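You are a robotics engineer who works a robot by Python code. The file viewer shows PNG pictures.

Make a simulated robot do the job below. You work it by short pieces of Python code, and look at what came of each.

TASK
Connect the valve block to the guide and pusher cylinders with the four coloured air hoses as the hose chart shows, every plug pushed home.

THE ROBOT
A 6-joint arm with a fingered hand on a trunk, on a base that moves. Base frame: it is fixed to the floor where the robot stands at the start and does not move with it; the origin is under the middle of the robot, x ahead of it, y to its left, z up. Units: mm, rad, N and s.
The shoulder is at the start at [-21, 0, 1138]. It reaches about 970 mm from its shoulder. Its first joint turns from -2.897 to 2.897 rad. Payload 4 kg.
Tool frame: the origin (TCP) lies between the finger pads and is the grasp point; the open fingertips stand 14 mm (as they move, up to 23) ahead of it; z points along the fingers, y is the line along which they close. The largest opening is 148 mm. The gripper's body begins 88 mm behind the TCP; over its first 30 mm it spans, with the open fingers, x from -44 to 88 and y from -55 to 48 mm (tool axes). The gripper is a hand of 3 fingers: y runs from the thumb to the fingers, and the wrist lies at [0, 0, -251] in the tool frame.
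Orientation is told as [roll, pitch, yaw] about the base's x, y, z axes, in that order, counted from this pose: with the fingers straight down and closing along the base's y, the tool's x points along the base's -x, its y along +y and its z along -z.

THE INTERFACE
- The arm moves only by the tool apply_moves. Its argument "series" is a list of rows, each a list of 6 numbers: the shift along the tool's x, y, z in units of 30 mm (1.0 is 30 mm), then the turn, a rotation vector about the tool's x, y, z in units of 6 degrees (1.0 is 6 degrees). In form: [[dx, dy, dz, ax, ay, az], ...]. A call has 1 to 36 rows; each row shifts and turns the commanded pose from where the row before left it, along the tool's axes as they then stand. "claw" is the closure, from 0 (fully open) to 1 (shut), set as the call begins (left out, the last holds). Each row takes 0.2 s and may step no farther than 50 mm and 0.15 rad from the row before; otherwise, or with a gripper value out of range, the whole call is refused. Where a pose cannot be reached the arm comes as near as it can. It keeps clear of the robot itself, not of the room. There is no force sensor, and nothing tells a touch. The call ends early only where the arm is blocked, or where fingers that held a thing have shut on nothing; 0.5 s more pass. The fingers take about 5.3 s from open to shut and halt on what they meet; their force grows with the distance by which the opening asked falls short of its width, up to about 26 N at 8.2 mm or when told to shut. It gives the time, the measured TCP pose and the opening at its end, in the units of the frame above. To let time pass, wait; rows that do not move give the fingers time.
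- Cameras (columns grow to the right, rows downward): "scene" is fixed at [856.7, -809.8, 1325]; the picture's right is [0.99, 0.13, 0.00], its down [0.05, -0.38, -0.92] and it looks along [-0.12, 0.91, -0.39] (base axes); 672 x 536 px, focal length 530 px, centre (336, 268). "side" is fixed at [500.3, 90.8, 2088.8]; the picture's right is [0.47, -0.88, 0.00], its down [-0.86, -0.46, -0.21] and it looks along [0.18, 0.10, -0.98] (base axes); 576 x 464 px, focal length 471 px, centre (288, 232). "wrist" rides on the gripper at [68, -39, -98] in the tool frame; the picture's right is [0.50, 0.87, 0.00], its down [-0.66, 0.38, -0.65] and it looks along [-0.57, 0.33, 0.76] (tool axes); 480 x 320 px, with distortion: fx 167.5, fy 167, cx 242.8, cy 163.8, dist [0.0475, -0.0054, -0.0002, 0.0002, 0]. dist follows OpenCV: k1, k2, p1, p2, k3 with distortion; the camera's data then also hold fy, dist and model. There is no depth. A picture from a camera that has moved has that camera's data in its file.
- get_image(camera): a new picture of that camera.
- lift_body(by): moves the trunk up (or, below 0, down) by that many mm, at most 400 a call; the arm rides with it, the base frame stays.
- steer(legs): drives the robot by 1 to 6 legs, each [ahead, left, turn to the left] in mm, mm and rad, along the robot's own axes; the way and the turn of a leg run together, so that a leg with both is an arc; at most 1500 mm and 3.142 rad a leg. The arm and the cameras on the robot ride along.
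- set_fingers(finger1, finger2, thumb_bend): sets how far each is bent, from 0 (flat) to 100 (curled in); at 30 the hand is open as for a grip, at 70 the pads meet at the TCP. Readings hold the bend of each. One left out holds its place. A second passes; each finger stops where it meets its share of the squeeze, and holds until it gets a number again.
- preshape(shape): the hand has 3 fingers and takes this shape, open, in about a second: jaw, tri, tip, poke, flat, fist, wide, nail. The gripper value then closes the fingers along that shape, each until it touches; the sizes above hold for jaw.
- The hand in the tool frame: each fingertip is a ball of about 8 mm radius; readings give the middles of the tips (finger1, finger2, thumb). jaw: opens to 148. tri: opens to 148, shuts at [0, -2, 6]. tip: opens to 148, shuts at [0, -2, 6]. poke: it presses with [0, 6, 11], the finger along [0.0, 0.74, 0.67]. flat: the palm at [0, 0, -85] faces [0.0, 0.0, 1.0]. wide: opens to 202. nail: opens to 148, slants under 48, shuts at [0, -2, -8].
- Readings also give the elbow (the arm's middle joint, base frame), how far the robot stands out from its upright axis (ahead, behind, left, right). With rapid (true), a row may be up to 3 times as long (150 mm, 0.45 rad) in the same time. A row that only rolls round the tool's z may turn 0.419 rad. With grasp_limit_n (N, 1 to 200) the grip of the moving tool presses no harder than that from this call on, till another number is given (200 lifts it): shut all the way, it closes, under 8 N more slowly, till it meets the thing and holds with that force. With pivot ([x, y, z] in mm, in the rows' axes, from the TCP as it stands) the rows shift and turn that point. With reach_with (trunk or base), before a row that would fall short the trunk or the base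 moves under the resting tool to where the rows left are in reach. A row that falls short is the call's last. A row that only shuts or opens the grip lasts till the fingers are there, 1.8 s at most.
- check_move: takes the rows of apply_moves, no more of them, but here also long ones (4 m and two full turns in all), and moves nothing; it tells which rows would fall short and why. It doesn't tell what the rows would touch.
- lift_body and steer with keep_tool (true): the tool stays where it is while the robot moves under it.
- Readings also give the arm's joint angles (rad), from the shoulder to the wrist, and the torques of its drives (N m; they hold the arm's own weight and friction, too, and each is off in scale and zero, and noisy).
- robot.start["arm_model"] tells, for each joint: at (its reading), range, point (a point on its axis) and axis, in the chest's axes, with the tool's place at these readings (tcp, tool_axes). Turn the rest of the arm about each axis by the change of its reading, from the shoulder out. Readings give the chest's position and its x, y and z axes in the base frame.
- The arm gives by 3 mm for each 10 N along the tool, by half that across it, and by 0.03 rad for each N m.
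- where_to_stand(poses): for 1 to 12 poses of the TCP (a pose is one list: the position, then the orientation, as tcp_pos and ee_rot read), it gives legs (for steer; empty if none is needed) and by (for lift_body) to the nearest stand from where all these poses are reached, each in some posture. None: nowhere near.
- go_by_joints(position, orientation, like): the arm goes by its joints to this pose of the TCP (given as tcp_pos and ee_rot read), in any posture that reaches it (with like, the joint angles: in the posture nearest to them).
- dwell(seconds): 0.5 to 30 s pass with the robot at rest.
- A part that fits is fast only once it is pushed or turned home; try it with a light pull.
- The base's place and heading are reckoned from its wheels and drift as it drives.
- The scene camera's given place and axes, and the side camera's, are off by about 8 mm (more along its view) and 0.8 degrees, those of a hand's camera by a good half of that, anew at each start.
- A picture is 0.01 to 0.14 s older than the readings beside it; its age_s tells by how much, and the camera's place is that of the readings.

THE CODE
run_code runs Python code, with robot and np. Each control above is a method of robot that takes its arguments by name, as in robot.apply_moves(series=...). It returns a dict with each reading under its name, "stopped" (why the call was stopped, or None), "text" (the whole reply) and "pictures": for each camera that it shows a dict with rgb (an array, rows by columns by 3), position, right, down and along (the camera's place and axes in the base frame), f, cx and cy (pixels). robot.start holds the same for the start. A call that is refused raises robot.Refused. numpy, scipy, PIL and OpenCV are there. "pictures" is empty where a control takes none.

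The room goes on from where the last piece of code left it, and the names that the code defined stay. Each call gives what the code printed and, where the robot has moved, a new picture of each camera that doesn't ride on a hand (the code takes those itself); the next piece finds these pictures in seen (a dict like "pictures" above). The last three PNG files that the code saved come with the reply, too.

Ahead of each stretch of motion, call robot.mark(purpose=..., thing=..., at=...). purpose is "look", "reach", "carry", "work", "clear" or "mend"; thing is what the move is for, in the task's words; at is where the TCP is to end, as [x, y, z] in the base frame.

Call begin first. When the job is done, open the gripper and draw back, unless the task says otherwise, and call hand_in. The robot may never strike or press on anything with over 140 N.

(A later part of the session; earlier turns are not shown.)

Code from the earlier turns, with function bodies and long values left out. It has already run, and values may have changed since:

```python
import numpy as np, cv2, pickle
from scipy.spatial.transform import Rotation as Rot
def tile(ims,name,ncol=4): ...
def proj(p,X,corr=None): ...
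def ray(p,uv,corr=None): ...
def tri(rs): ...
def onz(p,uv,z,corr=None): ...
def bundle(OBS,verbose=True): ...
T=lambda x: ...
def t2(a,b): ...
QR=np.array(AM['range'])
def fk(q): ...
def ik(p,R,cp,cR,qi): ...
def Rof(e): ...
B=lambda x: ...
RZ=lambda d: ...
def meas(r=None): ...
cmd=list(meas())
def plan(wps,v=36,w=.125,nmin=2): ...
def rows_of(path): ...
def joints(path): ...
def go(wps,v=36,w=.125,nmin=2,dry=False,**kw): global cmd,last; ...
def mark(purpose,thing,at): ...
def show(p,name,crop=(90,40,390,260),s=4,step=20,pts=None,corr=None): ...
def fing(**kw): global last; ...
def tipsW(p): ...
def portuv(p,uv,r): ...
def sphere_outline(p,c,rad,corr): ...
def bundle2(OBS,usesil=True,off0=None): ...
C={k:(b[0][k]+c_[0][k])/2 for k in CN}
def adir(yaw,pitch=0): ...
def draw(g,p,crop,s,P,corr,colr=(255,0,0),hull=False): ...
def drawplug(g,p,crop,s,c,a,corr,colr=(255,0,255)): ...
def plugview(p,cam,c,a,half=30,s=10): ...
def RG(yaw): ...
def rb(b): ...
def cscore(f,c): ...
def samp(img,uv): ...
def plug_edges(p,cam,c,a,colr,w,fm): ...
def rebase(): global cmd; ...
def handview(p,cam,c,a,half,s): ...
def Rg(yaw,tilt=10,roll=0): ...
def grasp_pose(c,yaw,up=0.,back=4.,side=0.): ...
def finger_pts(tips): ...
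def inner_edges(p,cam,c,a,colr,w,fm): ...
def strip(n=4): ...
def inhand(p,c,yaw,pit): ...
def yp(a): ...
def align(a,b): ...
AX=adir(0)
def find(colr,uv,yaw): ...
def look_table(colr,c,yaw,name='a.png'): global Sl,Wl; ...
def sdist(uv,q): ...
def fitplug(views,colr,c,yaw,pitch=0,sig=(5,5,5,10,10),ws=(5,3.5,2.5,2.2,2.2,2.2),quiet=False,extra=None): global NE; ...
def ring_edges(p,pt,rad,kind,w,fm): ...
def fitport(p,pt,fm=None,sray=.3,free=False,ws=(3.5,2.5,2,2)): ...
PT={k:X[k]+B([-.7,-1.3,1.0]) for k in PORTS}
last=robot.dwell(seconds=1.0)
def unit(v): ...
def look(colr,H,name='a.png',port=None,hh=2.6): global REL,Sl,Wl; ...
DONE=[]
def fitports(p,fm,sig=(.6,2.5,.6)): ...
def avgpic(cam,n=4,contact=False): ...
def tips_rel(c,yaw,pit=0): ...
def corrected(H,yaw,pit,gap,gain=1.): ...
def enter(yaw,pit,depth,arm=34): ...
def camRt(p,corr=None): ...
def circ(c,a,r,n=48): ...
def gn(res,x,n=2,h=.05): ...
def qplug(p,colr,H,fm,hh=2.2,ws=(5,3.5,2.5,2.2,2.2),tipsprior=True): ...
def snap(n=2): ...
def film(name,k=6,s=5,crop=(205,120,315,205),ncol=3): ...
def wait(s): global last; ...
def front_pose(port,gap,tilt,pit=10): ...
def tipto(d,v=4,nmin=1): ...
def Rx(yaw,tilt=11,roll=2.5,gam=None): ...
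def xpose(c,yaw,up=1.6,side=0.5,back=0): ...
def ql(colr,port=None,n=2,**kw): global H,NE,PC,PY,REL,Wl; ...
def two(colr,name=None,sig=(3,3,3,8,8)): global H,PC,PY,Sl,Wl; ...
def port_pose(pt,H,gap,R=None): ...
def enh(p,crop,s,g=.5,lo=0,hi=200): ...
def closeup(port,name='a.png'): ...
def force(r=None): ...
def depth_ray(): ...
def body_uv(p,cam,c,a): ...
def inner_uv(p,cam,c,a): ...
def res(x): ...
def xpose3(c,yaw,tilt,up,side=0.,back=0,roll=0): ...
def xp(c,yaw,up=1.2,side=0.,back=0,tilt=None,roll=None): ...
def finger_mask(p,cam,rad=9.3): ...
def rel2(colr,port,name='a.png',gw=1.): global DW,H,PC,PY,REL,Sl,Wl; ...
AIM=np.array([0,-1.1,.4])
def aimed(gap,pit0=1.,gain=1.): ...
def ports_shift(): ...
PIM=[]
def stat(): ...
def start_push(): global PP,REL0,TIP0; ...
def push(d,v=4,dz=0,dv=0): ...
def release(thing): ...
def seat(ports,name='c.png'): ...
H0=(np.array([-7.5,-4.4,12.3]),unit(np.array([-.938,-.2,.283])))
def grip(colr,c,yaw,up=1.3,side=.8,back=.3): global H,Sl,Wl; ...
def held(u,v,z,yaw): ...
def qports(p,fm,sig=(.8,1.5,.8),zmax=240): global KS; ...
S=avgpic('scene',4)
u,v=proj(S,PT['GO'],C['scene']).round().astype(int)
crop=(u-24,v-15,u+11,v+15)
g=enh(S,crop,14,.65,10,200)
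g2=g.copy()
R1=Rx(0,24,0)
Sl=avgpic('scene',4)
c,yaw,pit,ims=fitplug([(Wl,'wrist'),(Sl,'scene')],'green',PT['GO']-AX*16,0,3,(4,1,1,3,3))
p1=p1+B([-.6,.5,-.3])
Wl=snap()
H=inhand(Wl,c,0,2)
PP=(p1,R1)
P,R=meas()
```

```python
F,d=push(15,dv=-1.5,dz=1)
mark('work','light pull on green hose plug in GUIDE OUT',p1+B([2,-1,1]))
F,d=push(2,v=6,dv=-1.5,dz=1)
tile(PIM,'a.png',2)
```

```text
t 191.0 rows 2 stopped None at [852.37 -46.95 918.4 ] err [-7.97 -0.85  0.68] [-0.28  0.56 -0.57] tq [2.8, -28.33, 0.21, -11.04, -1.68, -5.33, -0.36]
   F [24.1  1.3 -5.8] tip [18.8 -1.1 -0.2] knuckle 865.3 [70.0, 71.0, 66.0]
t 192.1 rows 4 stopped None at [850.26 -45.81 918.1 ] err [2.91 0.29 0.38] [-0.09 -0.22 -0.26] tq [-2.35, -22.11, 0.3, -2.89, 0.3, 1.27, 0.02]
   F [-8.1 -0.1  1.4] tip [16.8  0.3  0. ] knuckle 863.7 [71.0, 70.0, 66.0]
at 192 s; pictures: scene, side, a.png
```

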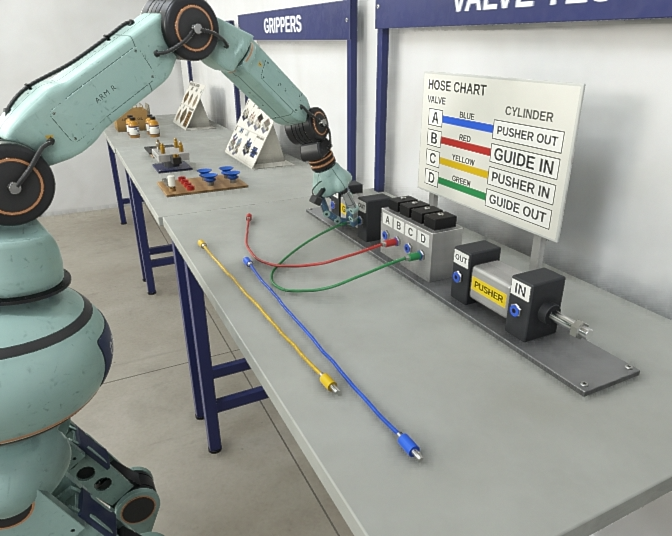

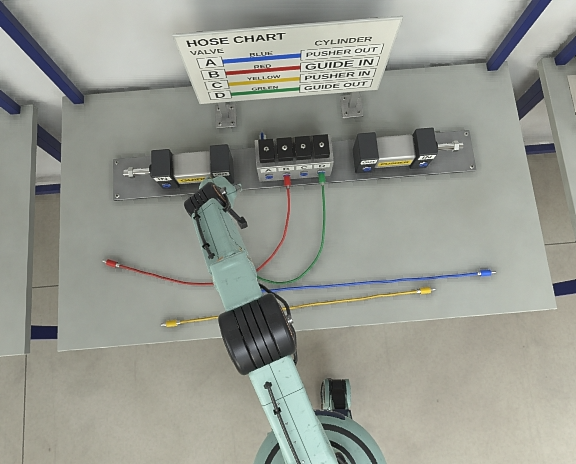

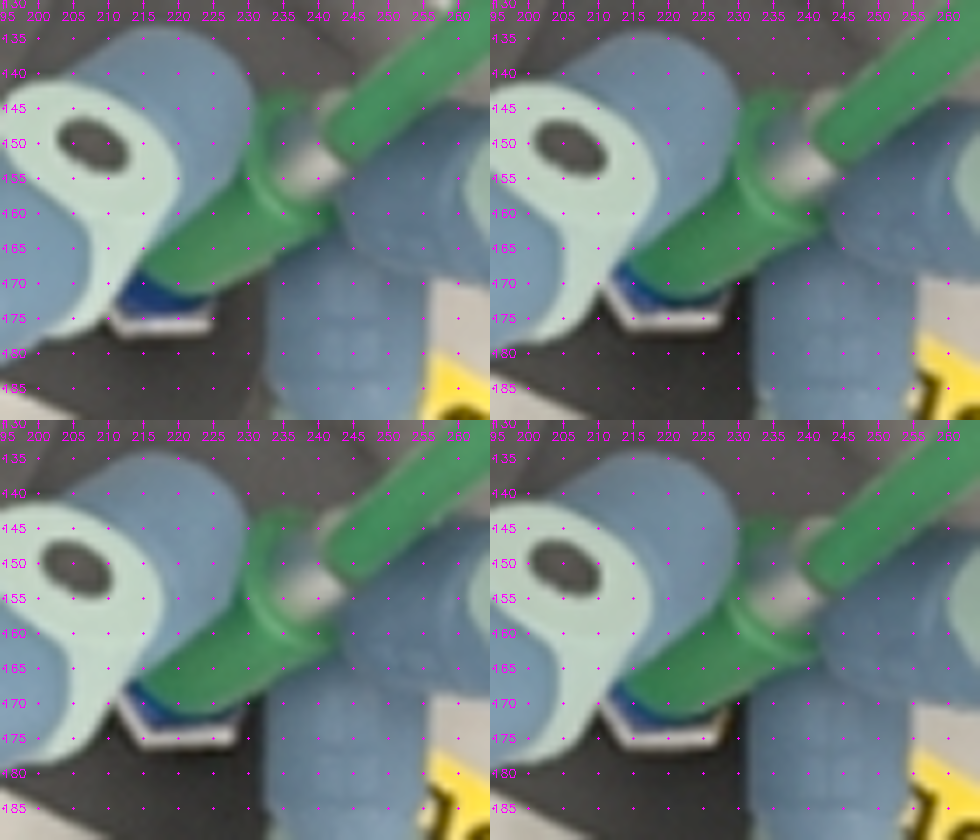

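```python
TILT=17;ROLL=3
def release(thing):
    p,R=cmd
    mark('clear',thing,p+B([-16,4,28]))
    fing(finger1=69.5,finger2=68.5,thumb_bend=57)
    go([(p+B([-3,3.5,3]),R),(p+B([-16,5,28]),R)],v=14)
release('green hose plug in GUIDE OUT');DONE.append('GO')
Wl=avgpic('wrist',3);Sl=avgpic('scene',4)
c,yaw,pit,ims0=fitplug([(Wl,'wrist'),(Sl,'scene')],'green',PT['GO']-AX*14,0,0,(4,1,1,3,3));print(T(c-PT['GO']))
c,yaw,_,ims=find('red',(110,264),65);tile(ims0+ims,'b.png',2)
hv=xp(c,yaw,20,2)
wps=[(B([795,-5,962]),Rx(8,22,ROLL)),(B([705,180,930]),Rx(55,19,ROLL)),hv]
go(wps+[xp(c,yaw)],dry=True)
```

```text
t 193.3 bend [68.0, 68.0, 56.0] tips [[8.7, 4.8, 6.1], [-10.2, 6.2, 6.2], [-0.1, -34.8, 6.4]] w 26.1 stopped None err [-1.03  0.84  0.78]
t 194.8 rows 5 stopped None at [831.32 -40.6  946.9 ] err [-0.02  0.5   1.18] [-0.17 -0.06 -0.05] tq [-0.55, -22.91, 0.22, -5.12, -0.11, -0.28, -0.05]
plug [862.4  -51.87 912.66   1.21   1.07] n [51, 23] 25 rms px 0.28 sig [0.65 0.21 0.42 0.64 0.84]
[-12.99   0.76  -0.06]
plug [692.05 262.91 858.04  69.45  -0.01] n [22, 9] 0 rms px 0.13 sig [0.63 0.88 0.29 4.27 0.5 ]
rows 14 ikerr 0.0 
 [-0.72  0.62  0.    1.16 -0.37  0.47 -2.37] [-0.36  0.97  0.    1.56  0.18  0.72 -1.11] [0.04 0.07 0.   0.09 0.1  0.05 0.13]
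every row is in reach
fingertips at the last pose, as now bent (base frame): [[428.0, 576.0, 860.0], [421.0, 591.0, 865.0], [461.0, 597.0, 862.0]]
at 195 s; pictures: scene, side, b.png
```

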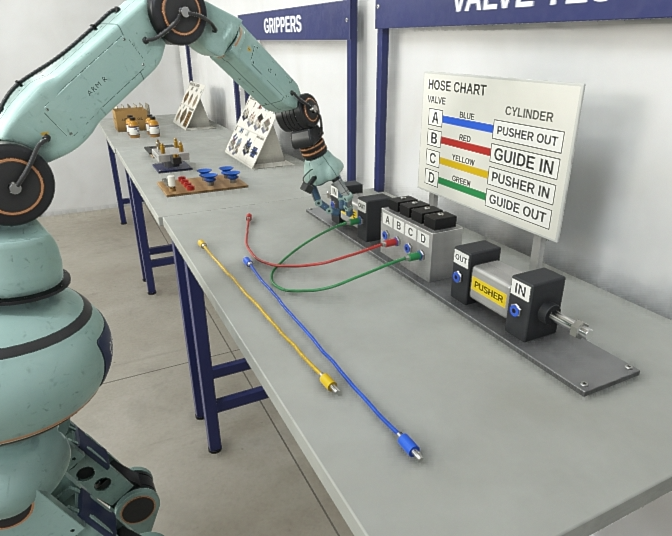

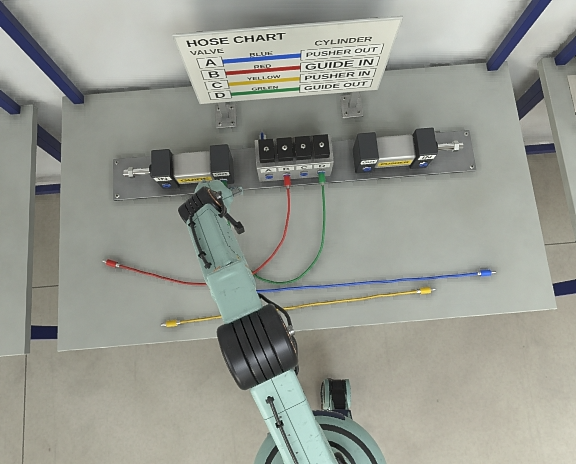

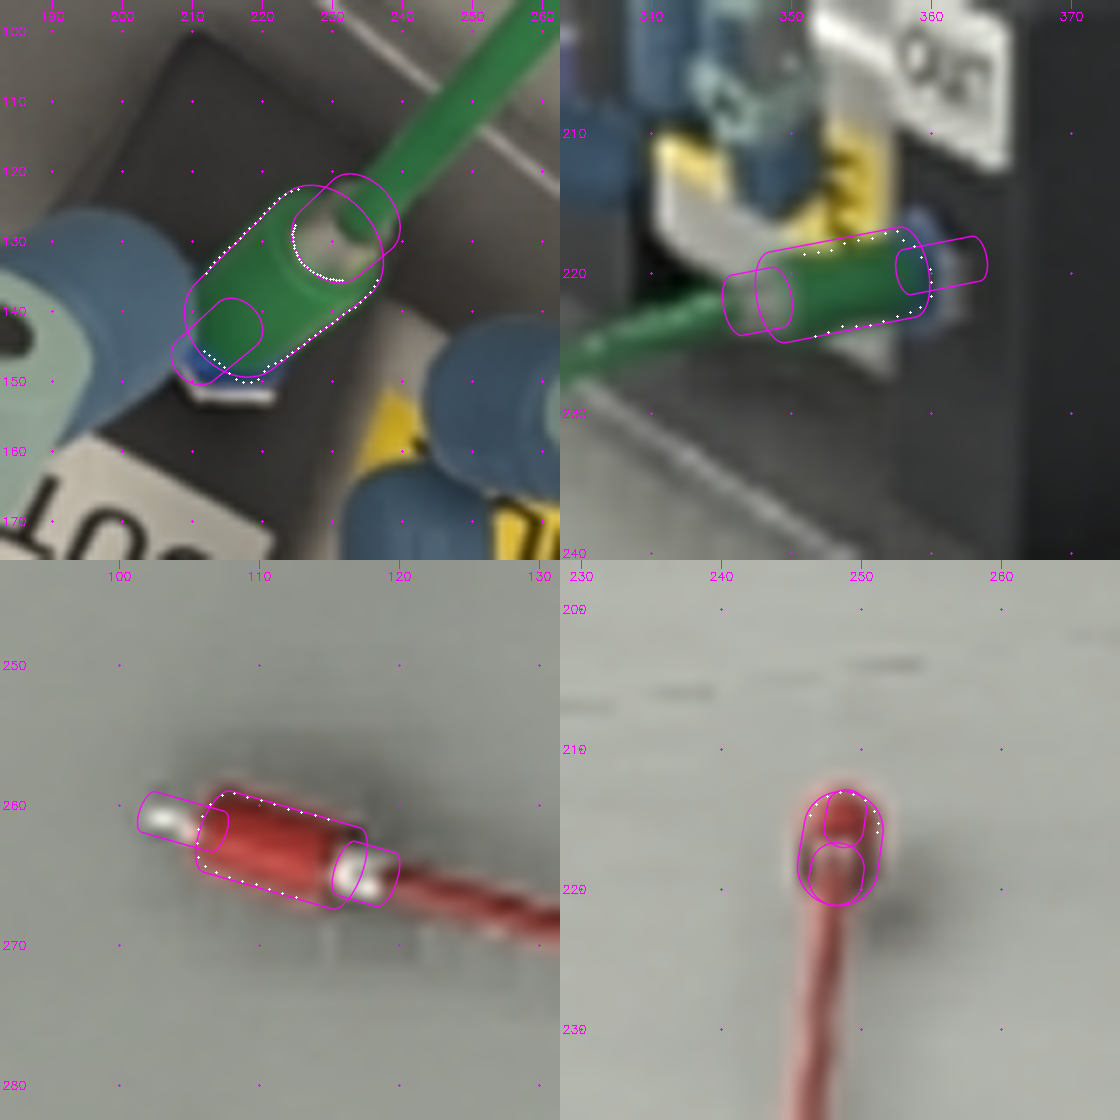

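```python
c=c+B([1,2,0]);wps[-1]=xp(c,yaw,20,2)
mark('reach','red hose free plug',xp(c,yaw)[0])
go(wps)
c,yaw=look_table('red',c,yaw)
go([port_pose(PT['GI'],H0,30,Rx(0,TILT,ROLL)),port_pose(PT['GI'],H0,-26,Rx(0,TILT,ROLL))],dry=True)
```

```text
t 197.8 rows 13 stopped None at [678.9  254.09 886.6 ] err [ 0.2  -0.88  0.41] [ 0.01 -0.19 -0.19] tq [-1.8, -25.53, 0.23, -5.26, 0.21, -0.33, -0.09]
plug [693.14 263.31 857.65  68.62   0.11] n [70] 27 rms px 0.11 sig [0.08 0.22 0.16 0.44 0.29]
[-19.64  13.29  21.07  -3.12  17.98  26.16]
rows 14 ikerr 0.0 
 [-0.72  0.75  0.    0.76 -0.24  0.53 -2.34] [-0.5   1.07  0.    1.46  0.16  0.93 -1.11] [0.03 0.09 0.   0.19 0.06 0.09 0.15]
every row is in reach
fingertips at the last pose, as now bent (base frame): [[661.0, 555.0, 915.0], [673.0, 567.0, 921.0], [694.0, 532.0, 917.0]]
at 198 s; pictures: scene, side, a.png
```

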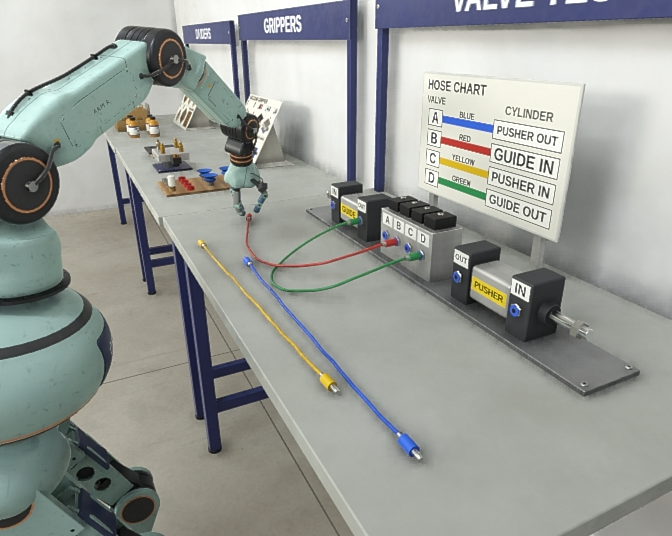

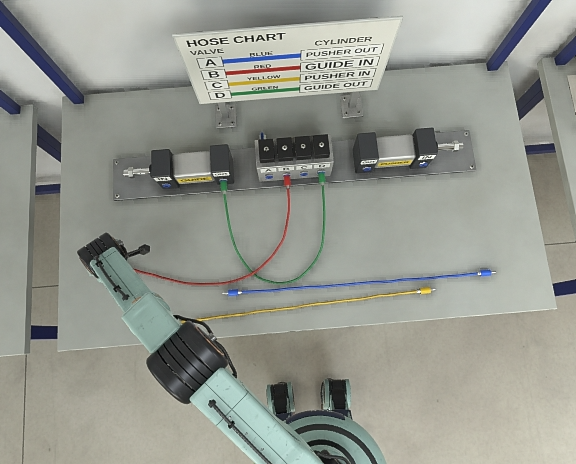

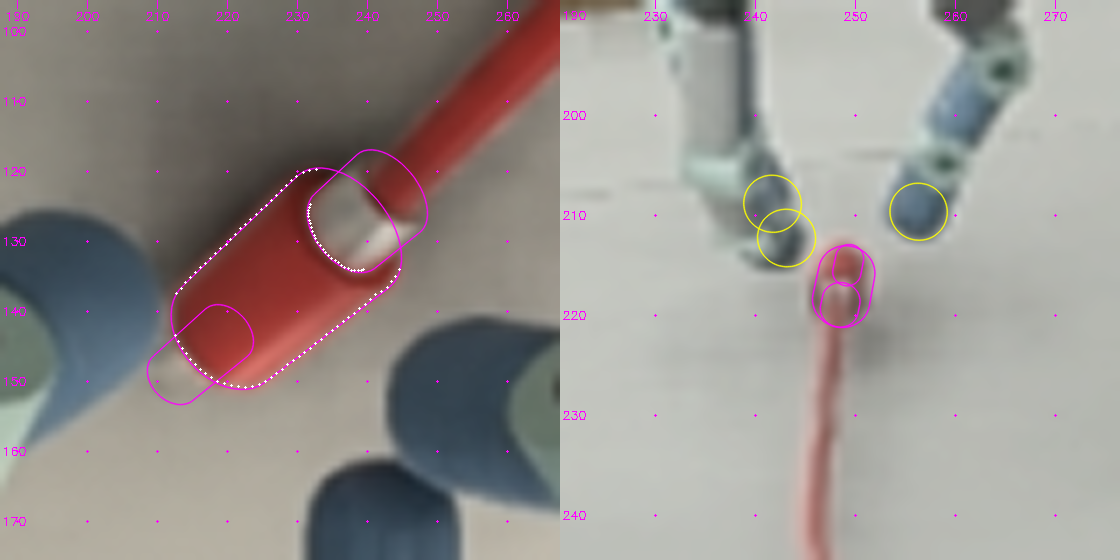

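```python
grip('red',c,yaw,0.3,1.2,0)
```

```text
t 199.1 rows 4 stopped None at [679.52 253.21 866.9 ] err [ 0.1  -0.08  0.41] [ 0.07 -0.2   0.12] tq [-1.84, -25.05, 0.25, -4.8, 0.04, -0.34, 0.01]
t 200.4 bend [70.0, 69.0, 68.0] tips [[6.2, 8.3, 4.7], [-5.7, 8.0, 6.0], [0.4, -14.3, 8.0]] w 8.7 stopped None err [1.64 1.91 2.01]
plug [686.67 265.98 859.25  69.91  -1.06] n [18] 9 rms px 0.13 sig [0.24 1.31 0.83 1.08 1.01]
[[-17.8, 9.4, 2.8], [-6.2, 10.6, 5.3], [-8.4, -12.2, 1.5]]
(array([-8.53, -3.26, 12.54]), array([-0.94, -0.13,  0.31]))
at 200 s; pictures: scene, side, a.png
```

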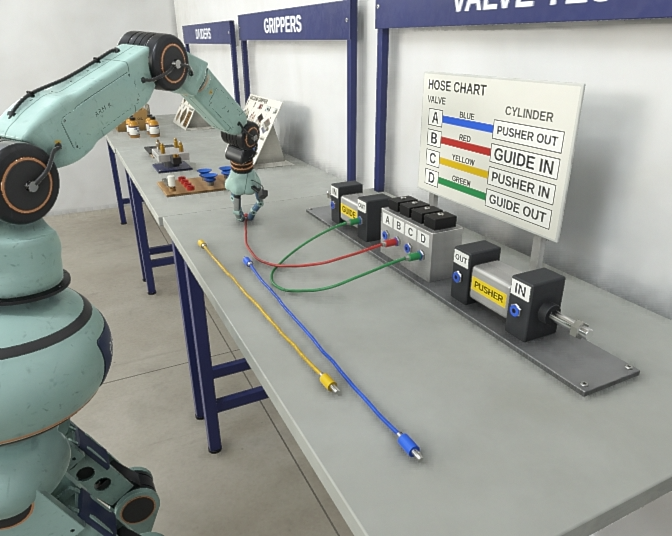

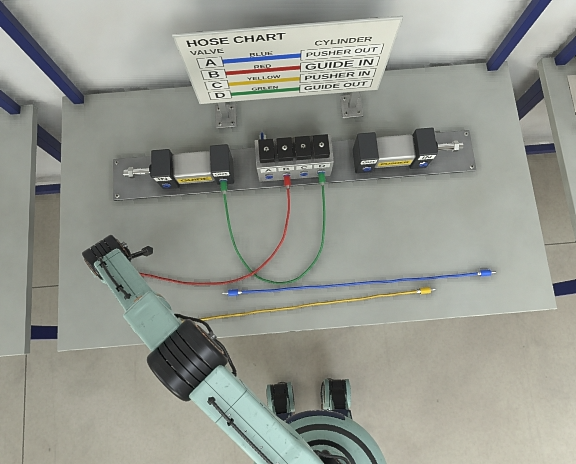

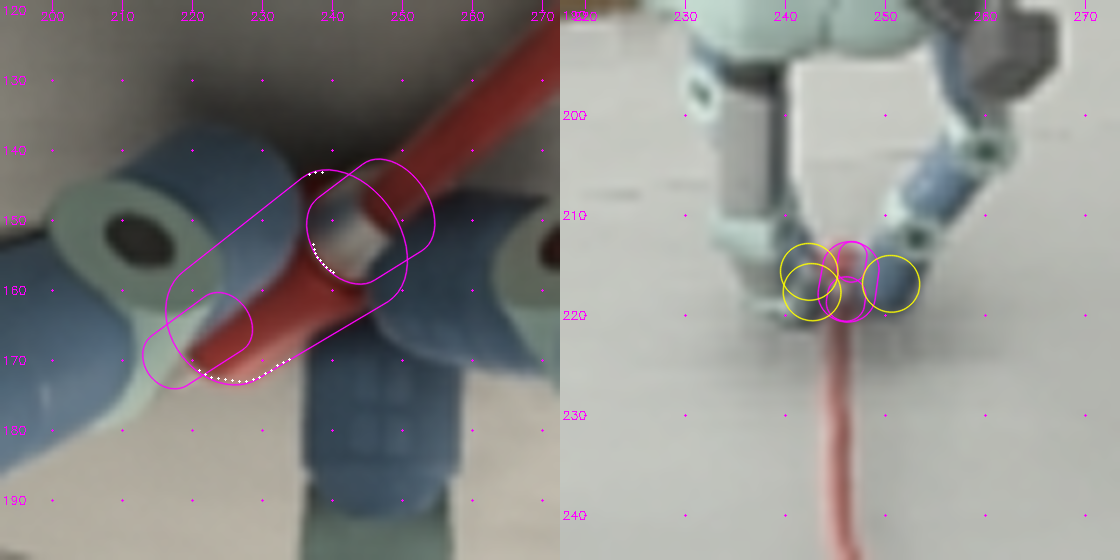

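```python
H=(np.array([-7.6,-3.9,11.8]),unit(np.array([-.942,-.18,.283])))
pp=port_pose(PT['GI']+B(AIM)+B([0,1,-1.3]),H,7,Rx(0,TILT,ROLL))
mark('carry','red hose plug to GUIDE IN',pp[0])
p0,R0=cmd
go([(p0+B([3,-3,25]),R0),held(740,215,915,46),held(795,140,920,18),held(824,101,914,2),pp],v=24,w=.11)
TQ0=np.array(last['joint torques'])
rel2('red','GI')
```

```text
t 203.8 rows 15 stopped None at [832.37  98.84 922.1 ] err [1.18 0.64 1.1 ] [ 0.06  0.08 -0.07] tq [-1.29, -25.86, 0.22, -5.68, -0.23, -0.39, -0.01]
plug [842.8   94.84 913.44   0.32   1.21] n [21, 6] 14 rms px 0.24 sig [1.11 0.59 0.79 0.92 0.99]
REL [-6.   -2.76  1.24] shift [-0.04  0.59  0.08] [('GI', 10), ('GI', 12)] H [-7.72 -5.66 10.76] [-94.93 -17.29  26.25] [[-16.5, 8.8, 1.7], [-4.5, 12.3, 4.6], [-6.0, -11.4, -0.4]] knuckle u 849.6 tilt 16.4
at 204 s; pictures: scene, side, a.png
```

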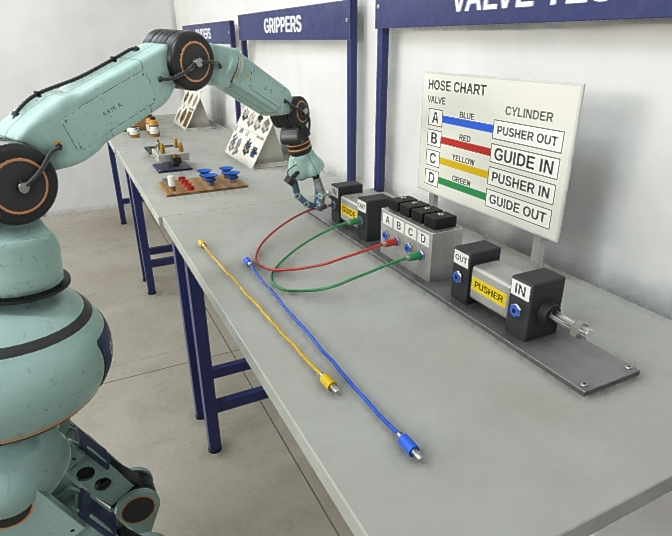

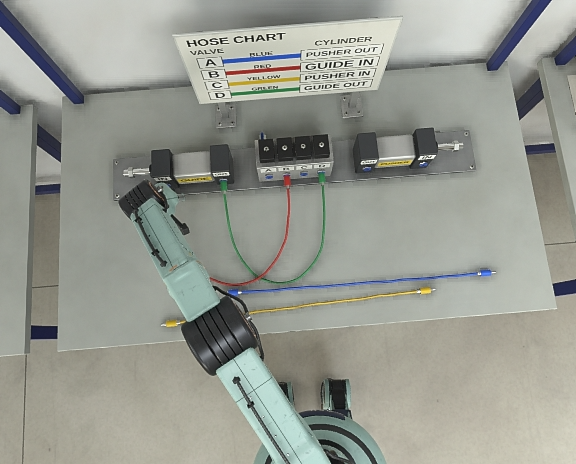

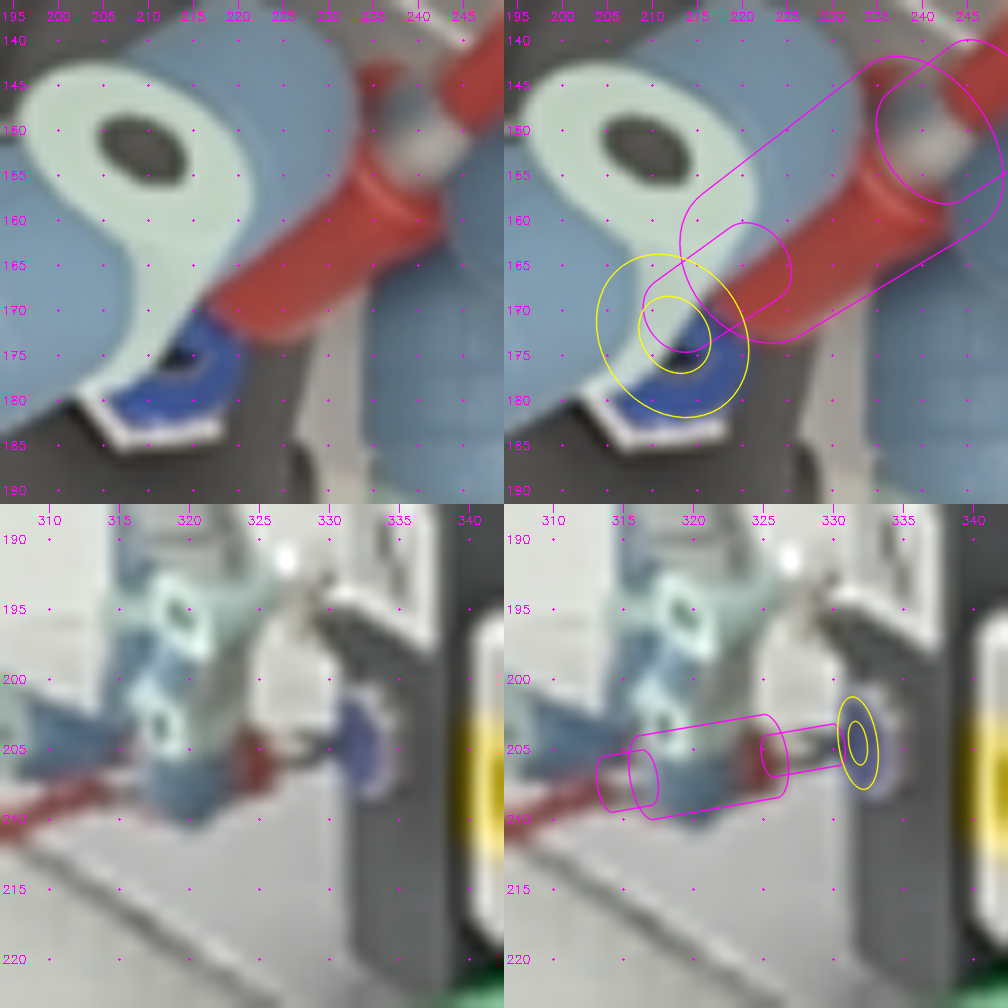

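```python
def insert(colr,port,name,pit0=1.2):
    global TQ0
    mark('work',f'push {colr} hose plug into {name}',aimed(-15)[0])
    go([aimed(2.0,pit0,.7)],v=4)
    TQ0=np.array(last['joint torques'])
    rel2(colr,port,'b.png')
    if abs(REL[1]-AIM[1])<1.7 and abs(REL[2]-AIM[2])<1.7:
        start_push()
        F,d=push(5)
        if F<8:F,d=push(21.5,v=5)
        tile(PIM,'a.png',2)
insert('red','GI','GUIDE IN')
```

```text
t 204.6 rows 3 stopped None at [834.98  99.17 921.7 ] err [-0.24 -0.84  1.54] [0.07 0.02 0.15] tq [-1.46, -25.65, 0.28, -5.78, -0.06, -0.22, -0.1]
plug [846.27  95.96 912.63   0.82   1.19] n [21, 6] 14 rms px 0.22 sig [1.05 0.56 0.75 0.92 0.96]
REL [-2.53 -1.41  0.42] shift [ 0.11 -0.17  0.16] [('GI', 8), ('GI', 0)] H [-7.86 -5.51 11.05] [-95.05 -16.42  26.38] [[-16.6, 8.8, 1.9], [-4.6, 12.2, 4.8], [-6.3, -11.6, -0.2]] knuckle u 853.0 tilt 16.4
t 205.6 rows 4 stopped None at [840.04 100.88 921.8 ] err [-2.75  0.29  1.59] [-0.1  -0.05 -0.  ] tq [-1.0, -27.59, -0.02, -7.54, -0.4, -1.77, -0.11]
   F [ 6.   2.1 -0.3] tip [ 2.5 -0.1  0.5] knuckle 858.4 [70.0, 70.0, 67.0]
t 206.9 rows 6 stopped None at [851.55 100.76 921.9 ] err [-7.74  0.17  1.69] [-0.17  0.35 -0.29] tq [3.29, -29.51, 0.11, -9.7, -1.9, -5.18, -0.3]
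   F [22.4  3.4 -5.2] tip [13.9 -0.4  0.3] knuckle 870.3 [70.0, 70.0, 67.0]
at 207 s; pictures: scene, side, b.png, a.png
```

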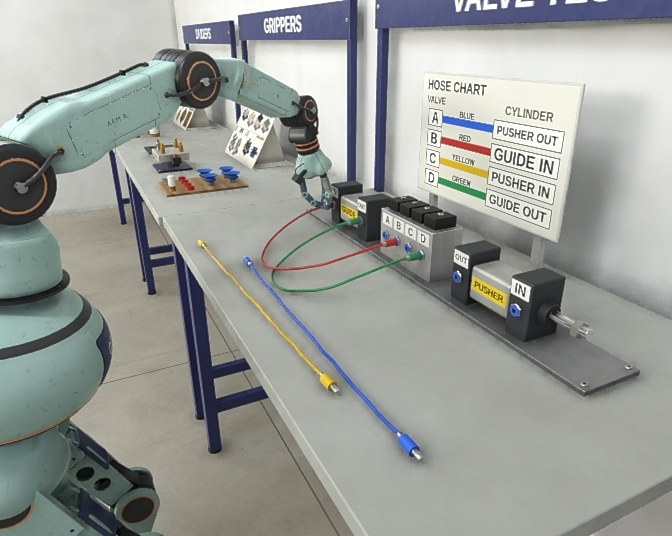

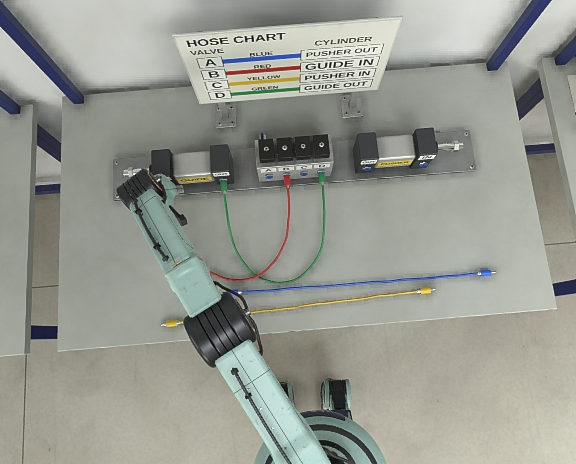

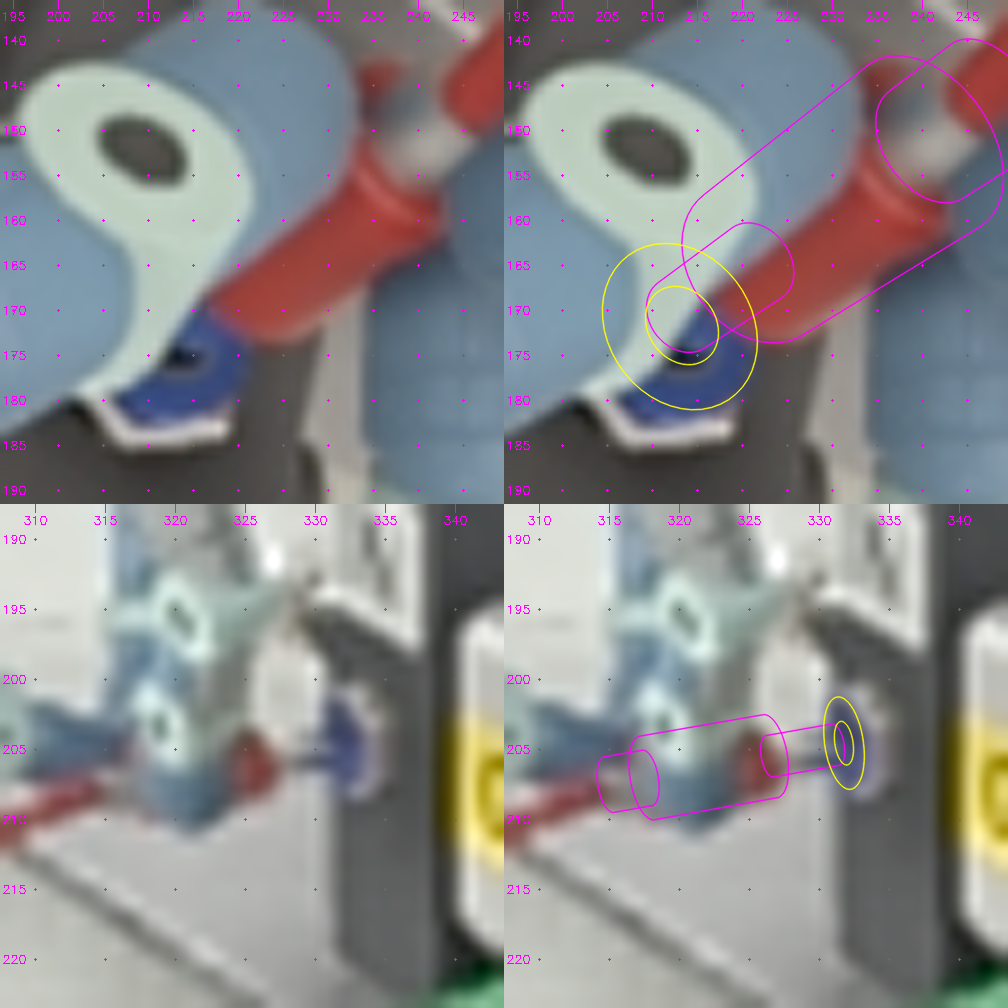

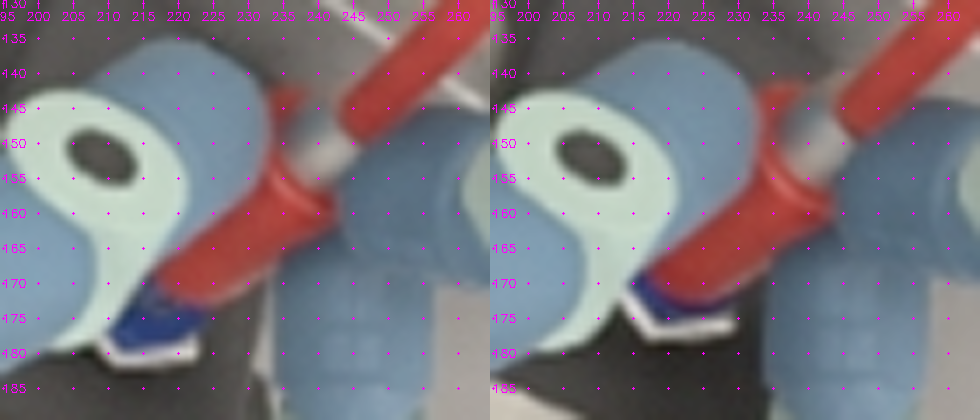

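```python
F,d=push(24)
mark('work','light pull on red hose plug in GUIDE IN',PP[0]+B([10,0,0]))
F,d=push(10,v=6)
tile(PIM,'a.png',2)
```

```text
t 207.6 rows 2 stopped None at [852.1  100.88 922.1 ] err [-9.68  0.28  1.89] [-0.03  0.54 -0.18] tq [3.41, -30.81, 0.27, -11.0, -2.38, -6.85, -0.27]
   F [29.1  5.7 -6.7] tip [14.5 -0.2  0.4] knuckle 870.5 [69.0, 70.0, 67.0]
t 208.7 rows 5 stopped None at [850.38 101.53 921.5 ] err [2.59 0.93 1.29] [ 0.14 -0.47 -0.01] tq [-2.26, -24.03, 0.1, -3.19, 0.24, 1.95, 0.04]
   F [-8.8 -3.3  1.2] tip [12.9  0.6  0.5] knuckle 868.6 [70.0, 69.0, 67.0]
at 209 s; pictures: scene, side, a.png
```

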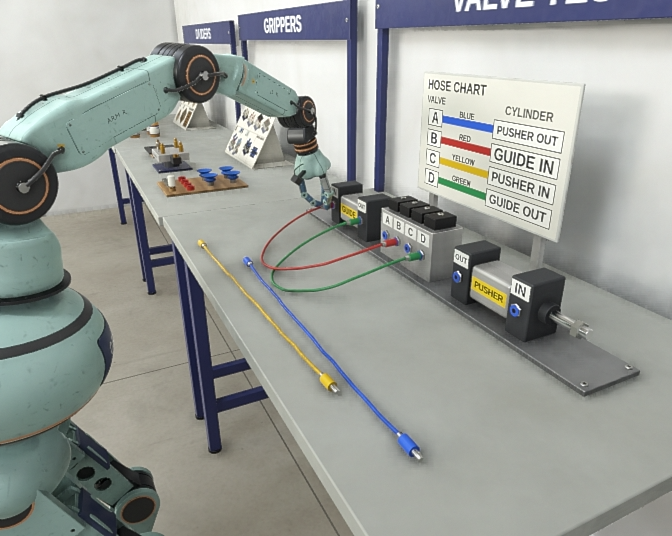

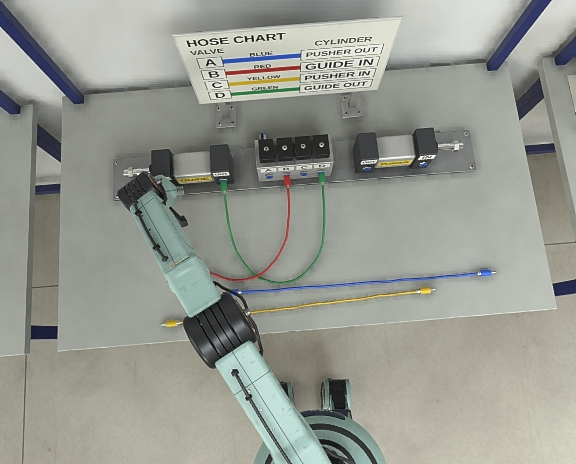

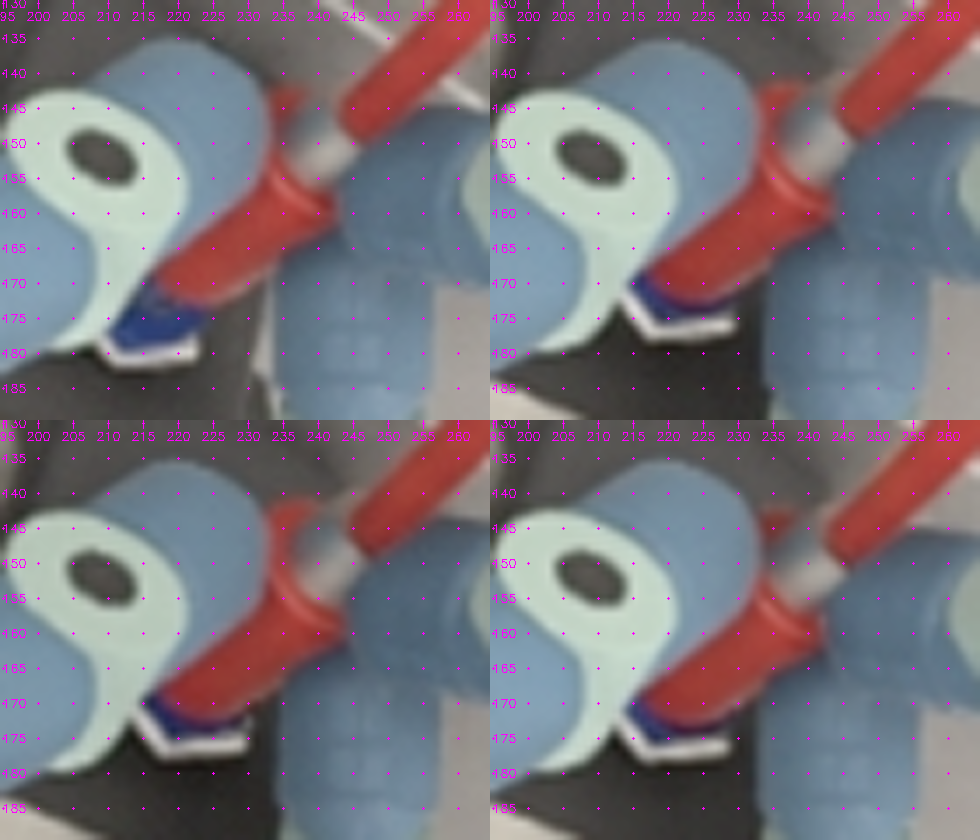

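```python
def release(thing,th=57):
    p,R=cmd
    mark('clear',thing,p+B([-16,4,28]))
    fing(finger1=69.5,finger2=68.5,thumb_bend=th)
    go([(p+B([-3,3,3]),R),(p+B([-16,4,28]),R)],v=14)
def seated(colr,port):
    global Wl,Sl
    Wl=avgpic('wrist',3);Sl=avgpic('scene',4)
    c,yaw,pit,ims0=fitplug([(Wl,'wrist'),(Sl,'scene')],colr,PT[port]-AX*14.5,0,0,(4,1,1,3,3));print('SEAT',T(c-PT[port]));return ims0
release('red hose plug in GUIDE IN',59);DONE.append('GI')
ims0=seated('red','GI')
pd=avgpic('side');ps=avgpic('scene')
tile(ims0+[enh(pd,(205,260,275,330),8,.8,10,230),enh(ps,(230,235,300,305),8,.8,10,230)],'b.png',2)
```

```text
t 210.0 bend [68.0, 67.0, 59.0] tips [[8.8, 5.9, 5.8], [-11.1, 7.1, 6.4], [0.7, -29.2, 6.3]] w 21.0 stopped None err [-1.93  1.14 -0.41]
t 211.5 rows 5 stopped None at [831.84 105.52 948.  ] err [ 0.05  0.93 -0.21] [ 0.1  -0.25  0.22] tq [-1.36, -26.36, 0.2, -5.52, -0.14, -0.21, -0.09]
plug [861.97  98.41 912.91   1.96  -0.77] n [40, 20] 26 rms px 0.19 sig [0.65 0.3  0.51 0.87 0.98]
SEAT [-13.83   0.66   0.14]
at 211 s; pictures: scene, side, b.png
```

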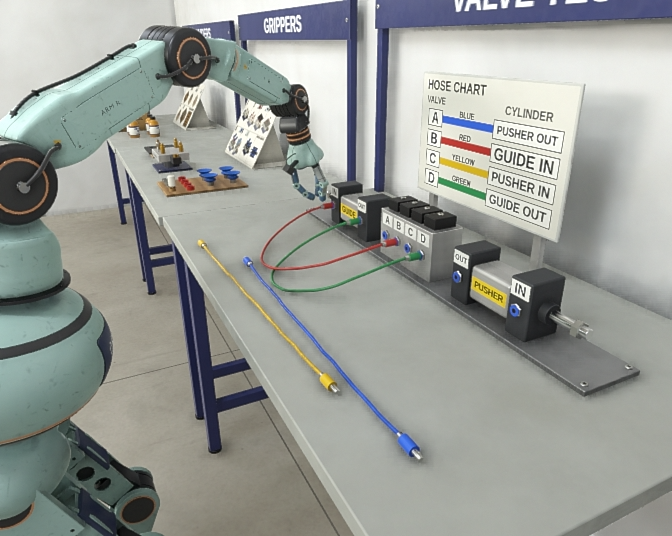

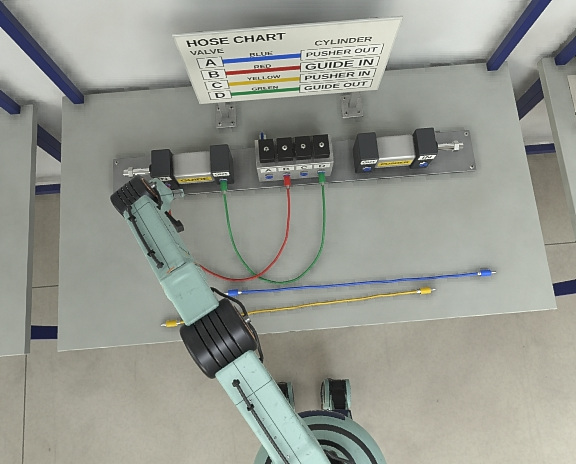

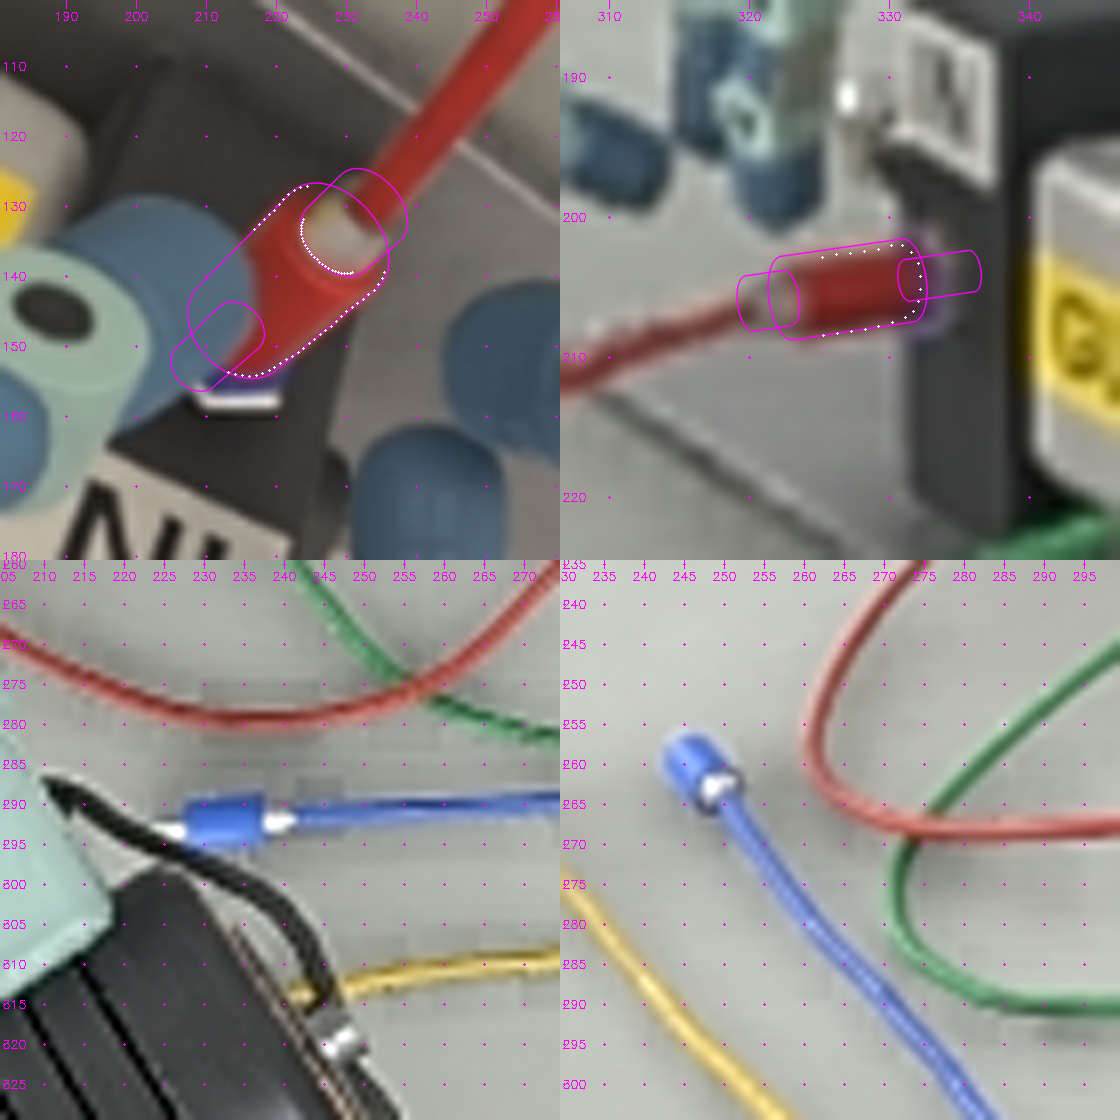

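```python
c,yaw,_,ims=find('blue',(233,292),90);tile(ims,'b.png',2)
hv=xp(c,yaw,20,2)
wps=[(B([790,85,965]),Rx(8,18,ROLL)),(B([620,-45,935]),Rx(75,17,ROLL)),hv]
go(wps+[xp(c,yaw)],dry=True);print(QR)
```

```text
plug [587.42 -54.13 858.05  88.06  -0.01] n [23, 16] 0 rms px 0.1 sig [0.48 0.8  0.28 3.6  0.5 ]
rows 16 ikerr 0.0 
 [-0.53  0.43  0.    0.96 -0.2   0.46 -3.64] [-0.24  0.93  0.    2.1   0.65  0.87 -1.14] [0.03 0.1  0.   0.18 0.09 0.1  0.22]
would fall short: row 12, 13, 14, 16 (row 12: joint 6 at its end (1 is at the shoulder); short by 13.0 mm and 0.07 rad; another posture of the arm reaches the last pose; with reach_with the robot looks for a place from which the rows are in reach)
fingertips at the last pose, as now bent (base frame): [[521.0, 251.0, 859.0], [509.0, 264.0, 865.0], [542.0, 279.0, 862.0]]
[[-2.86  2.86]
 [-1.47  2.06]
 [ 0.    0.  ]
 [ 0.03  2.57]
 [-2.86  2.86]
 [-2.01  2.01]
 [-3.    3.  ]]
at 211 s; pictures: scene, side, b.png
```

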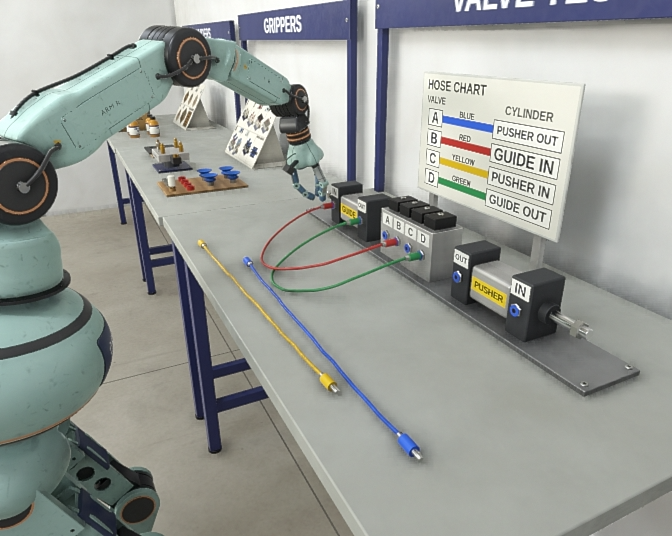

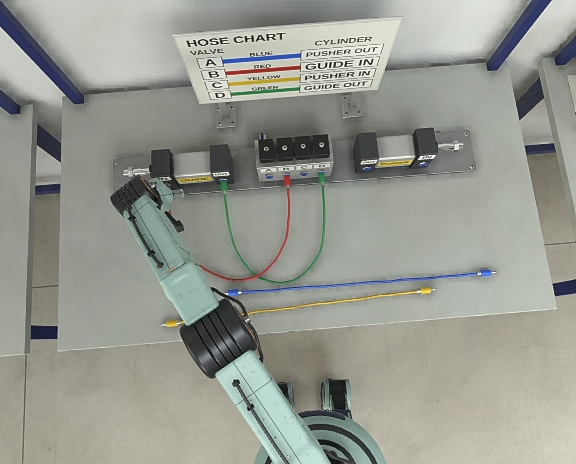

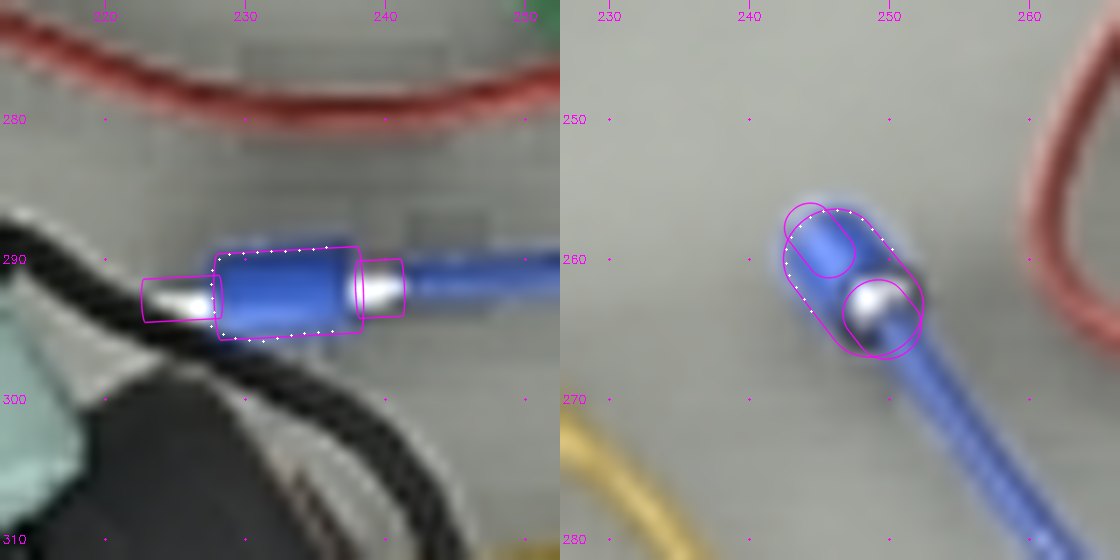

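```python
cp=np.array(last['chest position']);cR=np.array(last['chest axes']).T
print({k:last[k] for k in last if k not in('pictures','text')})
poses={'bL':xp(c,yaw),'A':port_pose(PT['A'],H0,-26,Rx(0,TILT,ROLL)),'bR':xp(B([650,-700,0]),-88),'PO':port_pose(PT['PO'],H0,-26,Rx(0,TILT,ROLL)),'yL':xp(B([521,108,0]),92),'C':port_pose(PT['C'],H0,-26,Rx(0,TILT,ROLL)),'yR':xp(B([650,-760,0]),-85),'PI':port_pose(PT['PI'],H0,-26,Rx(0,TILT,ROLL))}
for du,dv in((0,-250),(15,-280),(25,-310)):
    print(du,dv)
    for k,(p,R) in poses.items():
        q=np.array([0,.7,0,1.5,0,.6,-2.5 if k[1:]=='L' else -1.])
        for _ in range(4):q,e=ik(p,R,cp+B([du,dv,0]),cR,q)
        print('  ',k,q,round(e,1))
```

```text
{'stopped': None, 'time_s': 211.5, 'tcp_pos': [638.6, 543.4, 948.0], 'ee_rot': [0.009, -0.296, 0.75], 'grip_width': 20.4, 'shape': 'fingers', 'bend': [69.0, 68.0, 59.0], 'fingertips': [[8.7, 5.2, 6.2], [-9.4, 5.9, 6.3], [0.7, -29.2, 6.3]], 'joint angles': [-0.531, 0.934, 0.0, 0.956, -0.194, 0.874, -1.136], 'joint torques': [-1.36, -26.36, 0.2, -5.52, -0.14, -0.21, -0.09], 'elbow': [439.4, 196.0, 1294.7], "joints allow a turn about the tool's z of": [4.014, -1.745], 'trunk travel left (down, up)': [-286.0, 31.0], 'robot x, y, heading': [293.6, -93.9, 0.56], 'stands out': [669.0, 269.0, 396.0, 260.0], 'chest position': [247.5, -118.0, 1140.2], 'chest axes': [[0.8408, 0.528, -0.1194], [-0.5318, 0.8469, 0.0], [0.1011, 0.0635, 0.9928]]}
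0 -250
   bL [-0.71  0.74  0.    1.67  0.37  0.51 -2.89] 0.0
   A [-0.47  1.02  0.    0.84 -0.15  0.88 -1.25] 0.0
   bR [ 0.25  0.63  0.    1.87 -0.57  0.45  0.05] 0.0
   PO [-0.08  0.79  0.    1.29  0.06  0.65 -1.76] 0.0
   yL [-0.97  0.93  0.    1.31  0.2   0.65 -2.53] 0.0
   C [-0.34  0.89  0.    1.1  -0.1   0.75 -1.4 ] 0.0
   yR [ 0.37  0.66  0.    1.81 -0.49  0.43 -0.18] 0.0
   PI [ 0.16  0.82  0.    1.24  0.21  0.7  -2.09] 0.0
15 -280
   bL [-0.77  0.76  0.    1.64  0.34  0.51 -2.81] 0.0
   A [-0.52  1.02  0.    0.84 -0.17  0.89 -1.19] 0.0
   bR [ 0.2   0.59  0.    1.95 -0.63  0.43  0.17] 0.0
   PO [-0.13  0.76  0.    1.36  0.03  0.61 -1.68] 0.0
   yL [-1.02  0.97  0.    1.21  0.17  0.68 -2.46] 0.0
   C [-0.39  0.88  0.    1.13 -0.13  0.74 -1.32] 0.0
   yR [ 0.32  0.62  0.    1.9  -0.57  0.4  -0.05] 0.0
   PI [ 0.12  0.77  0.    1.35  0.2   0.64 -2.05] 0.0
25 -310
   bL [-0.82  0.79  0.    1.58  0.3   0.53 -2.72] 0.0
   A [-0.56  1.06  0.    0.79 -0.19  0.92 -1.14] 0.0
   bR [ 0.14  0.57  0.    2.   -0.68  0.43  0.28] 0.0
   PO [-0.18  0.75  0.    1.38 -0.    0.6  -1.61] 0.0
   yL [-1.06  1.04  0.    1.09  0.15  0.74 -2.4 ] 0.0
   C [-0.44  0.89  0.    1.11 -0.15  0.75 -1.26] 0.0
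   yR [ 0.27  0.59  0.    1.97 -0.64  0.38  0.07] 0.0
   PI [ 0.07  0.73  0.    1.41  0.17  0.6  -1.99] 0.0
at 211 s; pictures: none, as the robot has not moved
```

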